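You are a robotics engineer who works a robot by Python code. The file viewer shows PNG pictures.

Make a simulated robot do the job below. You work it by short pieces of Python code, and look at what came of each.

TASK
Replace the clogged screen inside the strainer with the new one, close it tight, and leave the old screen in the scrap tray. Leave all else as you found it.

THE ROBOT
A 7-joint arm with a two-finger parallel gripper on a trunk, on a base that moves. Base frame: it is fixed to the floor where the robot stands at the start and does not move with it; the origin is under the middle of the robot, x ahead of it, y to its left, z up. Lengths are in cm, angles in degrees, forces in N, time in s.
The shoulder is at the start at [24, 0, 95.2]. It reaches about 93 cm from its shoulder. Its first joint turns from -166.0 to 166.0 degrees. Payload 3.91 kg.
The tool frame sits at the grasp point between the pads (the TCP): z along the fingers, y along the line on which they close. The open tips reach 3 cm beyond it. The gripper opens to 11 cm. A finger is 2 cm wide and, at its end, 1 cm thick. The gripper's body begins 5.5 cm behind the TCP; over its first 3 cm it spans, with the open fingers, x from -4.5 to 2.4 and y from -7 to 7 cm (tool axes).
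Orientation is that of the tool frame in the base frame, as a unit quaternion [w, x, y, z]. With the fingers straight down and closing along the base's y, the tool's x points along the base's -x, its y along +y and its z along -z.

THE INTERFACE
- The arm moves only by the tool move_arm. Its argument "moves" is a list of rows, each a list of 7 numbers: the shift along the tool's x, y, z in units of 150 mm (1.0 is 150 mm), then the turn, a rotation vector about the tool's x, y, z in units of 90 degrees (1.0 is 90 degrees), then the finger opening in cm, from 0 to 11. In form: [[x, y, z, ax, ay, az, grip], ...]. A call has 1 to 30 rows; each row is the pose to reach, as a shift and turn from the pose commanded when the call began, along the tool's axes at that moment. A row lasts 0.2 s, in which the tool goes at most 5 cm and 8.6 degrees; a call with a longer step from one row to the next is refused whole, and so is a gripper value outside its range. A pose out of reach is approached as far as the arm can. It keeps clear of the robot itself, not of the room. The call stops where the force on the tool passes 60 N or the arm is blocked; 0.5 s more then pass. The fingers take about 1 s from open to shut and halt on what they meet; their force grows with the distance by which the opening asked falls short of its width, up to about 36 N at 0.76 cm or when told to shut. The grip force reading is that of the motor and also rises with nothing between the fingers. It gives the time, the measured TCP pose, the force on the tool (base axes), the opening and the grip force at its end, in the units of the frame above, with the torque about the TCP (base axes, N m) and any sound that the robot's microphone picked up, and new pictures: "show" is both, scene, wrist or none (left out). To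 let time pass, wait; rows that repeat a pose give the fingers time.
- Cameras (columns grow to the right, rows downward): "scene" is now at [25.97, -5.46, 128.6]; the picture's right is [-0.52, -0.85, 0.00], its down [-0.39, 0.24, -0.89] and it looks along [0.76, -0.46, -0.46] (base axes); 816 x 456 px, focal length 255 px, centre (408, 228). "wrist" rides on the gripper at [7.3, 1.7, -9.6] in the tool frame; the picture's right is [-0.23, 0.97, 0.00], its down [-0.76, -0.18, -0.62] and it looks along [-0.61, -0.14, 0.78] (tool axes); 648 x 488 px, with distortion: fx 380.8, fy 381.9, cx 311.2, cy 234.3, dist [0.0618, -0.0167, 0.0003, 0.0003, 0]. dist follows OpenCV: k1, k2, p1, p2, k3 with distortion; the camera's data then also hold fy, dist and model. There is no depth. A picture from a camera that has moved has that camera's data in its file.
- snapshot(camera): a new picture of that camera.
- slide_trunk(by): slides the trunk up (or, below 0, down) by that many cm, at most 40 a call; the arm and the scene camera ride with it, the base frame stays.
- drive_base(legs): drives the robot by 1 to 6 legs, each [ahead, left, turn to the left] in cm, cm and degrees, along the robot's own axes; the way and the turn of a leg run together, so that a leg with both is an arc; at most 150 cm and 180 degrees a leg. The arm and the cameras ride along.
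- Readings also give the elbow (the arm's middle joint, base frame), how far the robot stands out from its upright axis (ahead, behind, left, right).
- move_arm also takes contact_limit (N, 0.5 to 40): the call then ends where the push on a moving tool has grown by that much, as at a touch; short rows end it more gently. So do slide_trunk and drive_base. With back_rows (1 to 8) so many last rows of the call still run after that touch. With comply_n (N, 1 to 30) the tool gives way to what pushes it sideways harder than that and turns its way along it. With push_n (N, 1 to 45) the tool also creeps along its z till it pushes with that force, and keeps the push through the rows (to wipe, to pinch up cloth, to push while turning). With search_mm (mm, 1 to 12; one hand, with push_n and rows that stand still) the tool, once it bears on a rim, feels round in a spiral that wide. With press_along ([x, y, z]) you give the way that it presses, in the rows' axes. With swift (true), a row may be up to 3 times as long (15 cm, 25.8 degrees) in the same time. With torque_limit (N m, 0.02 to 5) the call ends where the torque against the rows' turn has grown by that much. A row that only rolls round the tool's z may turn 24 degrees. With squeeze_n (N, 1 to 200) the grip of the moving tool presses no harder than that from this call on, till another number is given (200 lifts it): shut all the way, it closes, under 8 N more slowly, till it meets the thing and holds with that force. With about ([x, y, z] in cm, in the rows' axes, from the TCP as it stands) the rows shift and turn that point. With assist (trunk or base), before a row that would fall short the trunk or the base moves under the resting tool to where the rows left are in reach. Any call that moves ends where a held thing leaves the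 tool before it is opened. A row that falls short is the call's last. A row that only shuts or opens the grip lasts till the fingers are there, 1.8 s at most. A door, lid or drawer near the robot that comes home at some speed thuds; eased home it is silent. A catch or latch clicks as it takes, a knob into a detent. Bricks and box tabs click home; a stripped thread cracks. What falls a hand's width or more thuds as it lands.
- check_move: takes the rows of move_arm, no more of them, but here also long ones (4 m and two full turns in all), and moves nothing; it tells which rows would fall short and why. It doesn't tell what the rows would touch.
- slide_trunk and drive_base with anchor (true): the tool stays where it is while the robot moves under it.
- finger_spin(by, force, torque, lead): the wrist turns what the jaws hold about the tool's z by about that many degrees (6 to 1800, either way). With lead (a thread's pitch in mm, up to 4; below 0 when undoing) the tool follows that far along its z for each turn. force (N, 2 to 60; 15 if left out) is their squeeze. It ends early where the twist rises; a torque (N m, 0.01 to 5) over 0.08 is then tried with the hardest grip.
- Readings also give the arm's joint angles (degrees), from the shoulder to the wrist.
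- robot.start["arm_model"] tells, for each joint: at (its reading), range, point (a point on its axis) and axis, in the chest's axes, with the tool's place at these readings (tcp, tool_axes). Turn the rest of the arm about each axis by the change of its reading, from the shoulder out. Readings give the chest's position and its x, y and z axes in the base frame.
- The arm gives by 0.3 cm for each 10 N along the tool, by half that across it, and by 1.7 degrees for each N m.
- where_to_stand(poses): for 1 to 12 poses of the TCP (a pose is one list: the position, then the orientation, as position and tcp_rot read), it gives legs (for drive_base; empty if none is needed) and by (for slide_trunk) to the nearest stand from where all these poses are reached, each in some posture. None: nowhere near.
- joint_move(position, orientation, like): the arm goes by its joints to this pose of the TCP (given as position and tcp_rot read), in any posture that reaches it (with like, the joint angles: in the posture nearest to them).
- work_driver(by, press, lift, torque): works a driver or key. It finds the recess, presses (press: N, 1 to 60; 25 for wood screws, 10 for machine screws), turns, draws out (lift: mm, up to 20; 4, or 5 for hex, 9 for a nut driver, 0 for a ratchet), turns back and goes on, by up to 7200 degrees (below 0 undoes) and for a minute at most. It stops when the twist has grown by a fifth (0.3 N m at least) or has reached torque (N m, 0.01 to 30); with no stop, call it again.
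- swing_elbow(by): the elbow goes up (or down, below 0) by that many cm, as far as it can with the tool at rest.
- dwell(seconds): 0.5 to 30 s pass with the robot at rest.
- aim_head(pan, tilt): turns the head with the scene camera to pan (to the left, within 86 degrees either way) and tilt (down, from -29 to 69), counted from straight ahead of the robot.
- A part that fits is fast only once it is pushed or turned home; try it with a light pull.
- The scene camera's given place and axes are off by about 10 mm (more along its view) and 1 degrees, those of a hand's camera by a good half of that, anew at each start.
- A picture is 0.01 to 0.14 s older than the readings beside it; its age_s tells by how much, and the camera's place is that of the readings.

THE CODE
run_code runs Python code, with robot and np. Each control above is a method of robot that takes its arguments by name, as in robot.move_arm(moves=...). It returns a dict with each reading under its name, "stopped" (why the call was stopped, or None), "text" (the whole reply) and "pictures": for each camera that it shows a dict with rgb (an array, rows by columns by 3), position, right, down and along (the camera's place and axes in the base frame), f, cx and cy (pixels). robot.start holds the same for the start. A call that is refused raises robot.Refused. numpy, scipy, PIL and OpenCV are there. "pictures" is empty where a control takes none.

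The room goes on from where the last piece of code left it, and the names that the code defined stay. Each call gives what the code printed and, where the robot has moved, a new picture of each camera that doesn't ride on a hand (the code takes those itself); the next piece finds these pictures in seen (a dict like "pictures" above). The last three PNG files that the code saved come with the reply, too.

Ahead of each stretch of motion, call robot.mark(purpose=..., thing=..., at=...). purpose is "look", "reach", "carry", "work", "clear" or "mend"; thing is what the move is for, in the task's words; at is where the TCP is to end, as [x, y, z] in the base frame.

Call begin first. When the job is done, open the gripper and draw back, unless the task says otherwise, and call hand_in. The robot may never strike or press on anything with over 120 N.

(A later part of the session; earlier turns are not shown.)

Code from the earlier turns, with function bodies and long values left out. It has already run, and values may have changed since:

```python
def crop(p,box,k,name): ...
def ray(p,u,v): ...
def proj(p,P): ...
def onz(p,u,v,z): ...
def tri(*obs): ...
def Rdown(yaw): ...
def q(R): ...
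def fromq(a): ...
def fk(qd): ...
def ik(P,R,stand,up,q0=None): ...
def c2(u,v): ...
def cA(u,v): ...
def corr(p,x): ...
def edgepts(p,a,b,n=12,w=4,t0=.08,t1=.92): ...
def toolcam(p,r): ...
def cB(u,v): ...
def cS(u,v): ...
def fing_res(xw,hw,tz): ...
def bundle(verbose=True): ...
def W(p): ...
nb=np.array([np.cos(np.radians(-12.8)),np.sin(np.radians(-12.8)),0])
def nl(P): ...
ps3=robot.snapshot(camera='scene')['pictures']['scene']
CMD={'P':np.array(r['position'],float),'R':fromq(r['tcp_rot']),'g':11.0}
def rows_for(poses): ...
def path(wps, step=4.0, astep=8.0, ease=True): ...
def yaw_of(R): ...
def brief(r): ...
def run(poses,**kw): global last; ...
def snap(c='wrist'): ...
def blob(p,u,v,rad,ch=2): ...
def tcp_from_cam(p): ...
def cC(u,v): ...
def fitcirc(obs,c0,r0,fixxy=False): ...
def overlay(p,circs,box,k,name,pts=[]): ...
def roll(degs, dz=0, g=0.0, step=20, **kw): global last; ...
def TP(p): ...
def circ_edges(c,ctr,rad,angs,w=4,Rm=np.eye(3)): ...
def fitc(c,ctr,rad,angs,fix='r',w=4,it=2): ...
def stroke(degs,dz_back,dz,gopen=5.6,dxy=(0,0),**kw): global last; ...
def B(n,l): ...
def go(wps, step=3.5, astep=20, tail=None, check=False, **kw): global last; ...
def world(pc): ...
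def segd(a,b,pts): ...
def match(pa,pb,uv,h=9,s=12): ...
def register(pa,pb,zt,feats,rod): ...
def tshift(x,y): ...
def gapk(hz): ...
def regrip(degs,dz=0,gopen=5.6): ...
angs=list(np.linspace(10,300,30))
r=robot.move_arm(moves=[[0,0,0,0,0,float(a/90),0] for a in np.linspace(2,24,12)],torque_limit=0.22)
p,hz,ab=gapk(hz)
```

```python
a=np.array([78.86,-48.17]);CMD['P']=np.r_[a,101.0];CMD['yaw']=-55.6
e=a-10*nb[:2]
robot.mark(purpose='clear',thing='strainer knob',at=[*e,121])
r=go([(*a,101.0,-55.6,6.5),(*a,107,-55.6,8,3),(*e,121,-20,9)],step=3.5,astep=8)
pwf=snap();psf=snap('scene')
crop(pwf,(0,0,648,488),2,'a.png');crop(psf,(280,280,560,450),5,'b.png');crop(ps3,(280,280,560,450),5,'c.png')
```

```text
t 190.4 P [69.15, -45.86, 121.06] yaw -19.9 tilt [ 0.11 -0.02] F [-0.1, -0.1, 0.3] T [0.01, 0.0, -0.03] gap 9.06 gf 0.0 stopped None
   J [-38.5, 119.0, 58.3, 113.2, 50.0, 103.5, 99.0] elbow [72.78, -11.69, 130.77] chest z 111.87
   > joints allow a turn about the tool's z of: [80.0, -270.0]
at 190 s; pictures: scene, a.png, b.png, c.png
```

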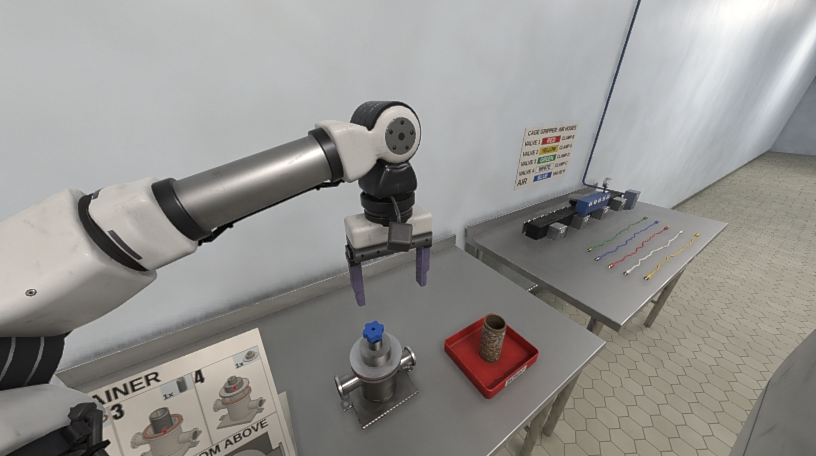

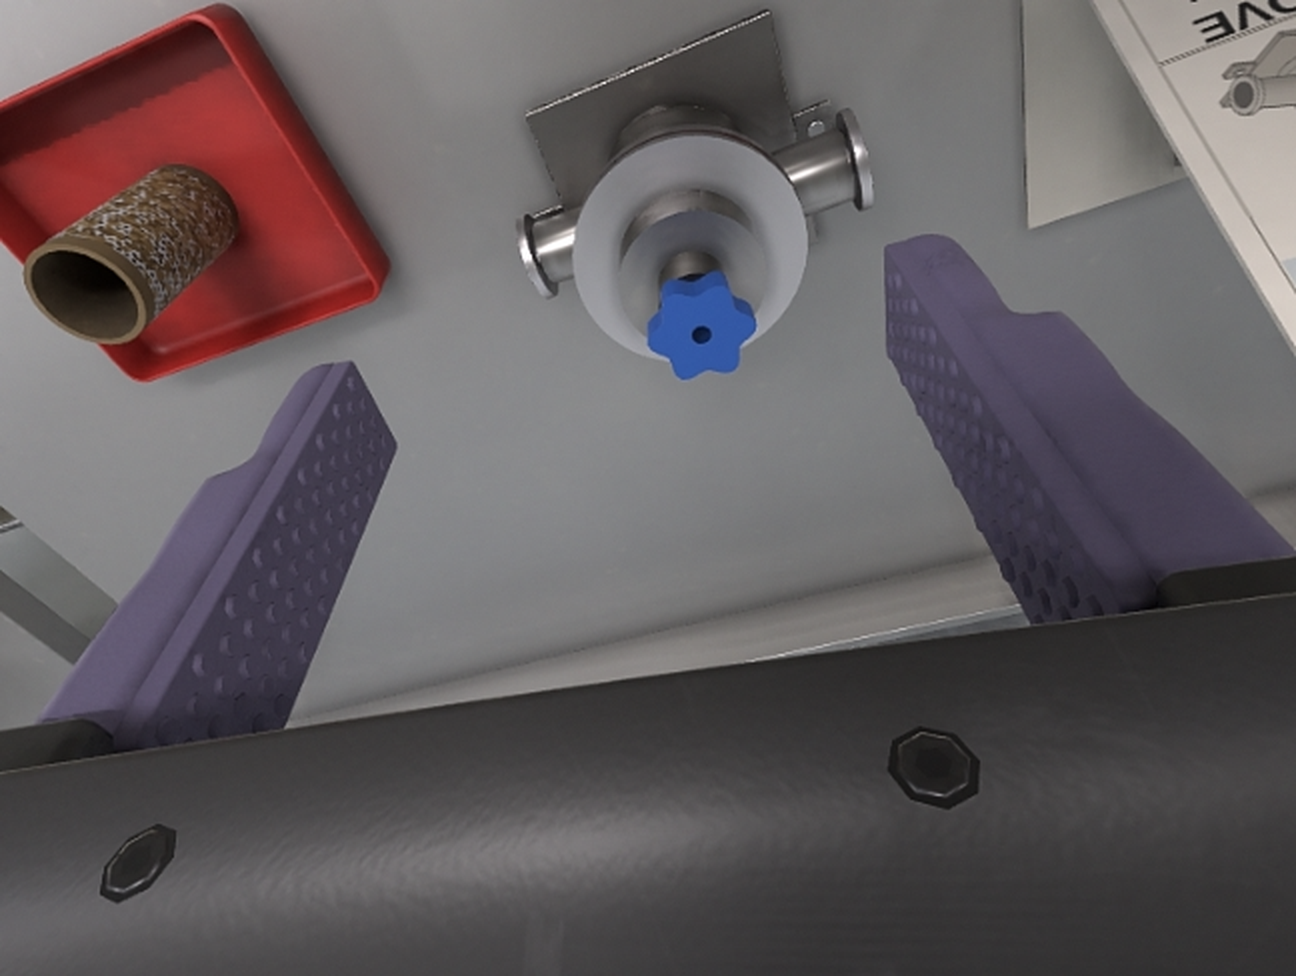

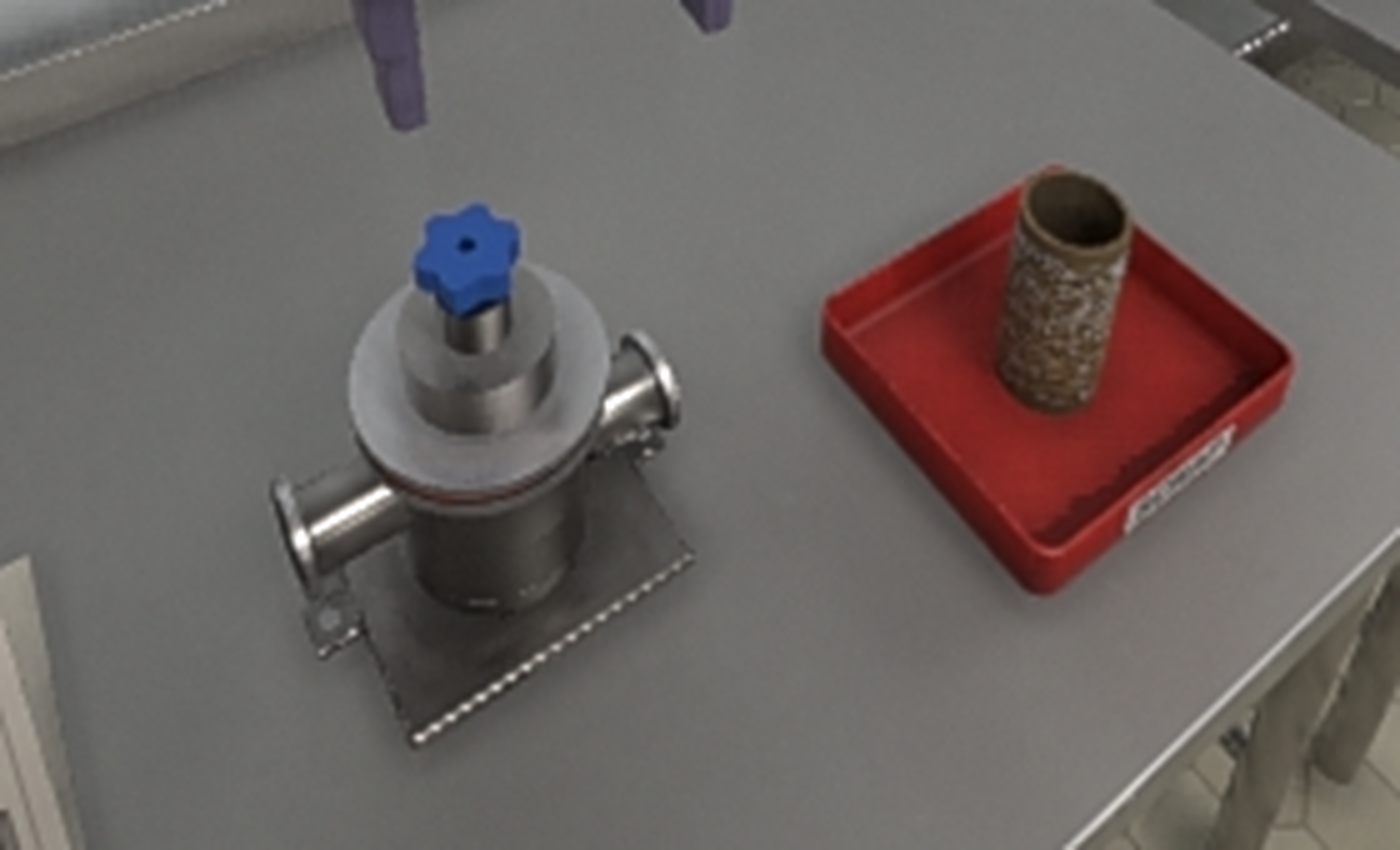

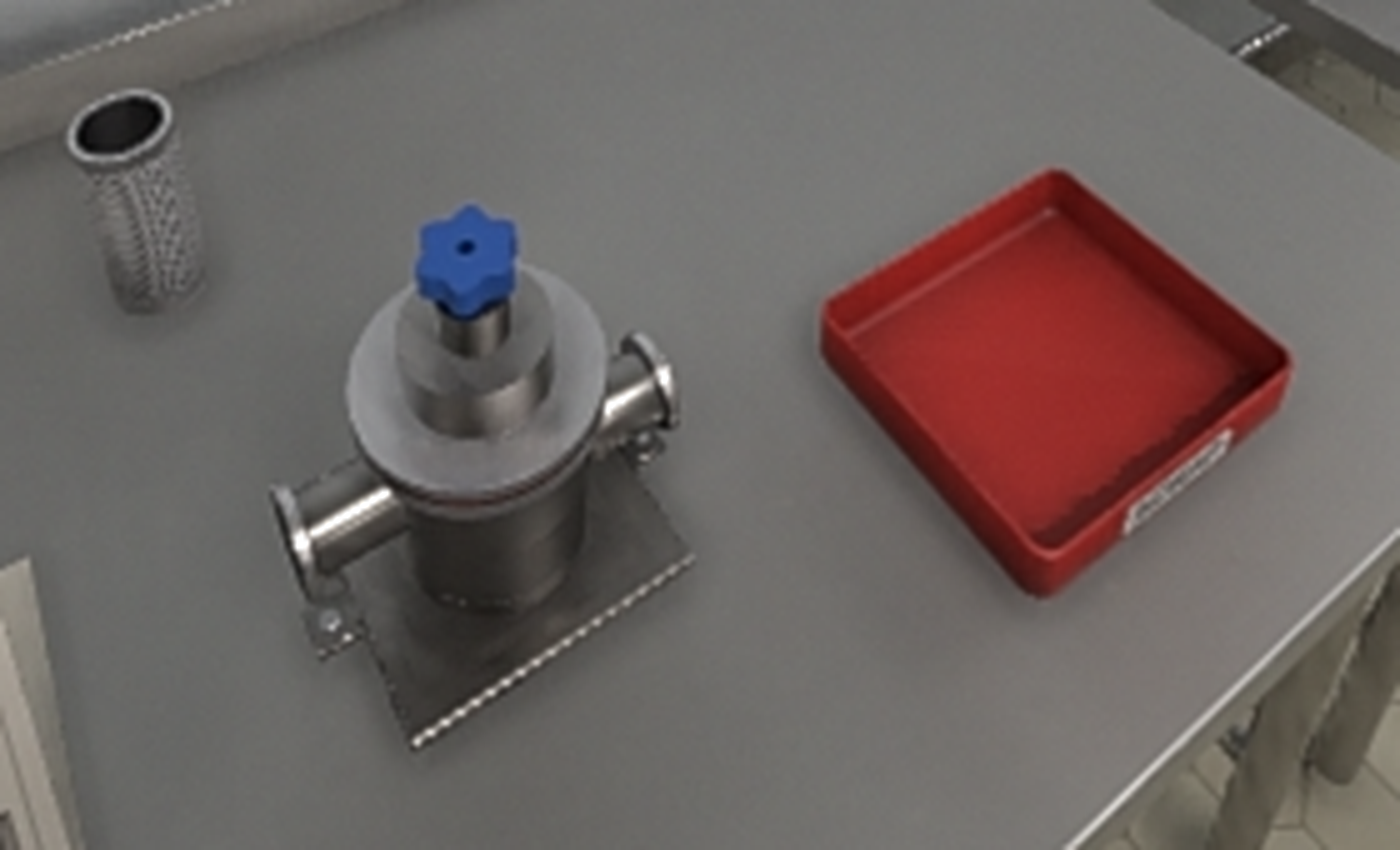

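Request:
hand_in()

```text
Handed in.
```

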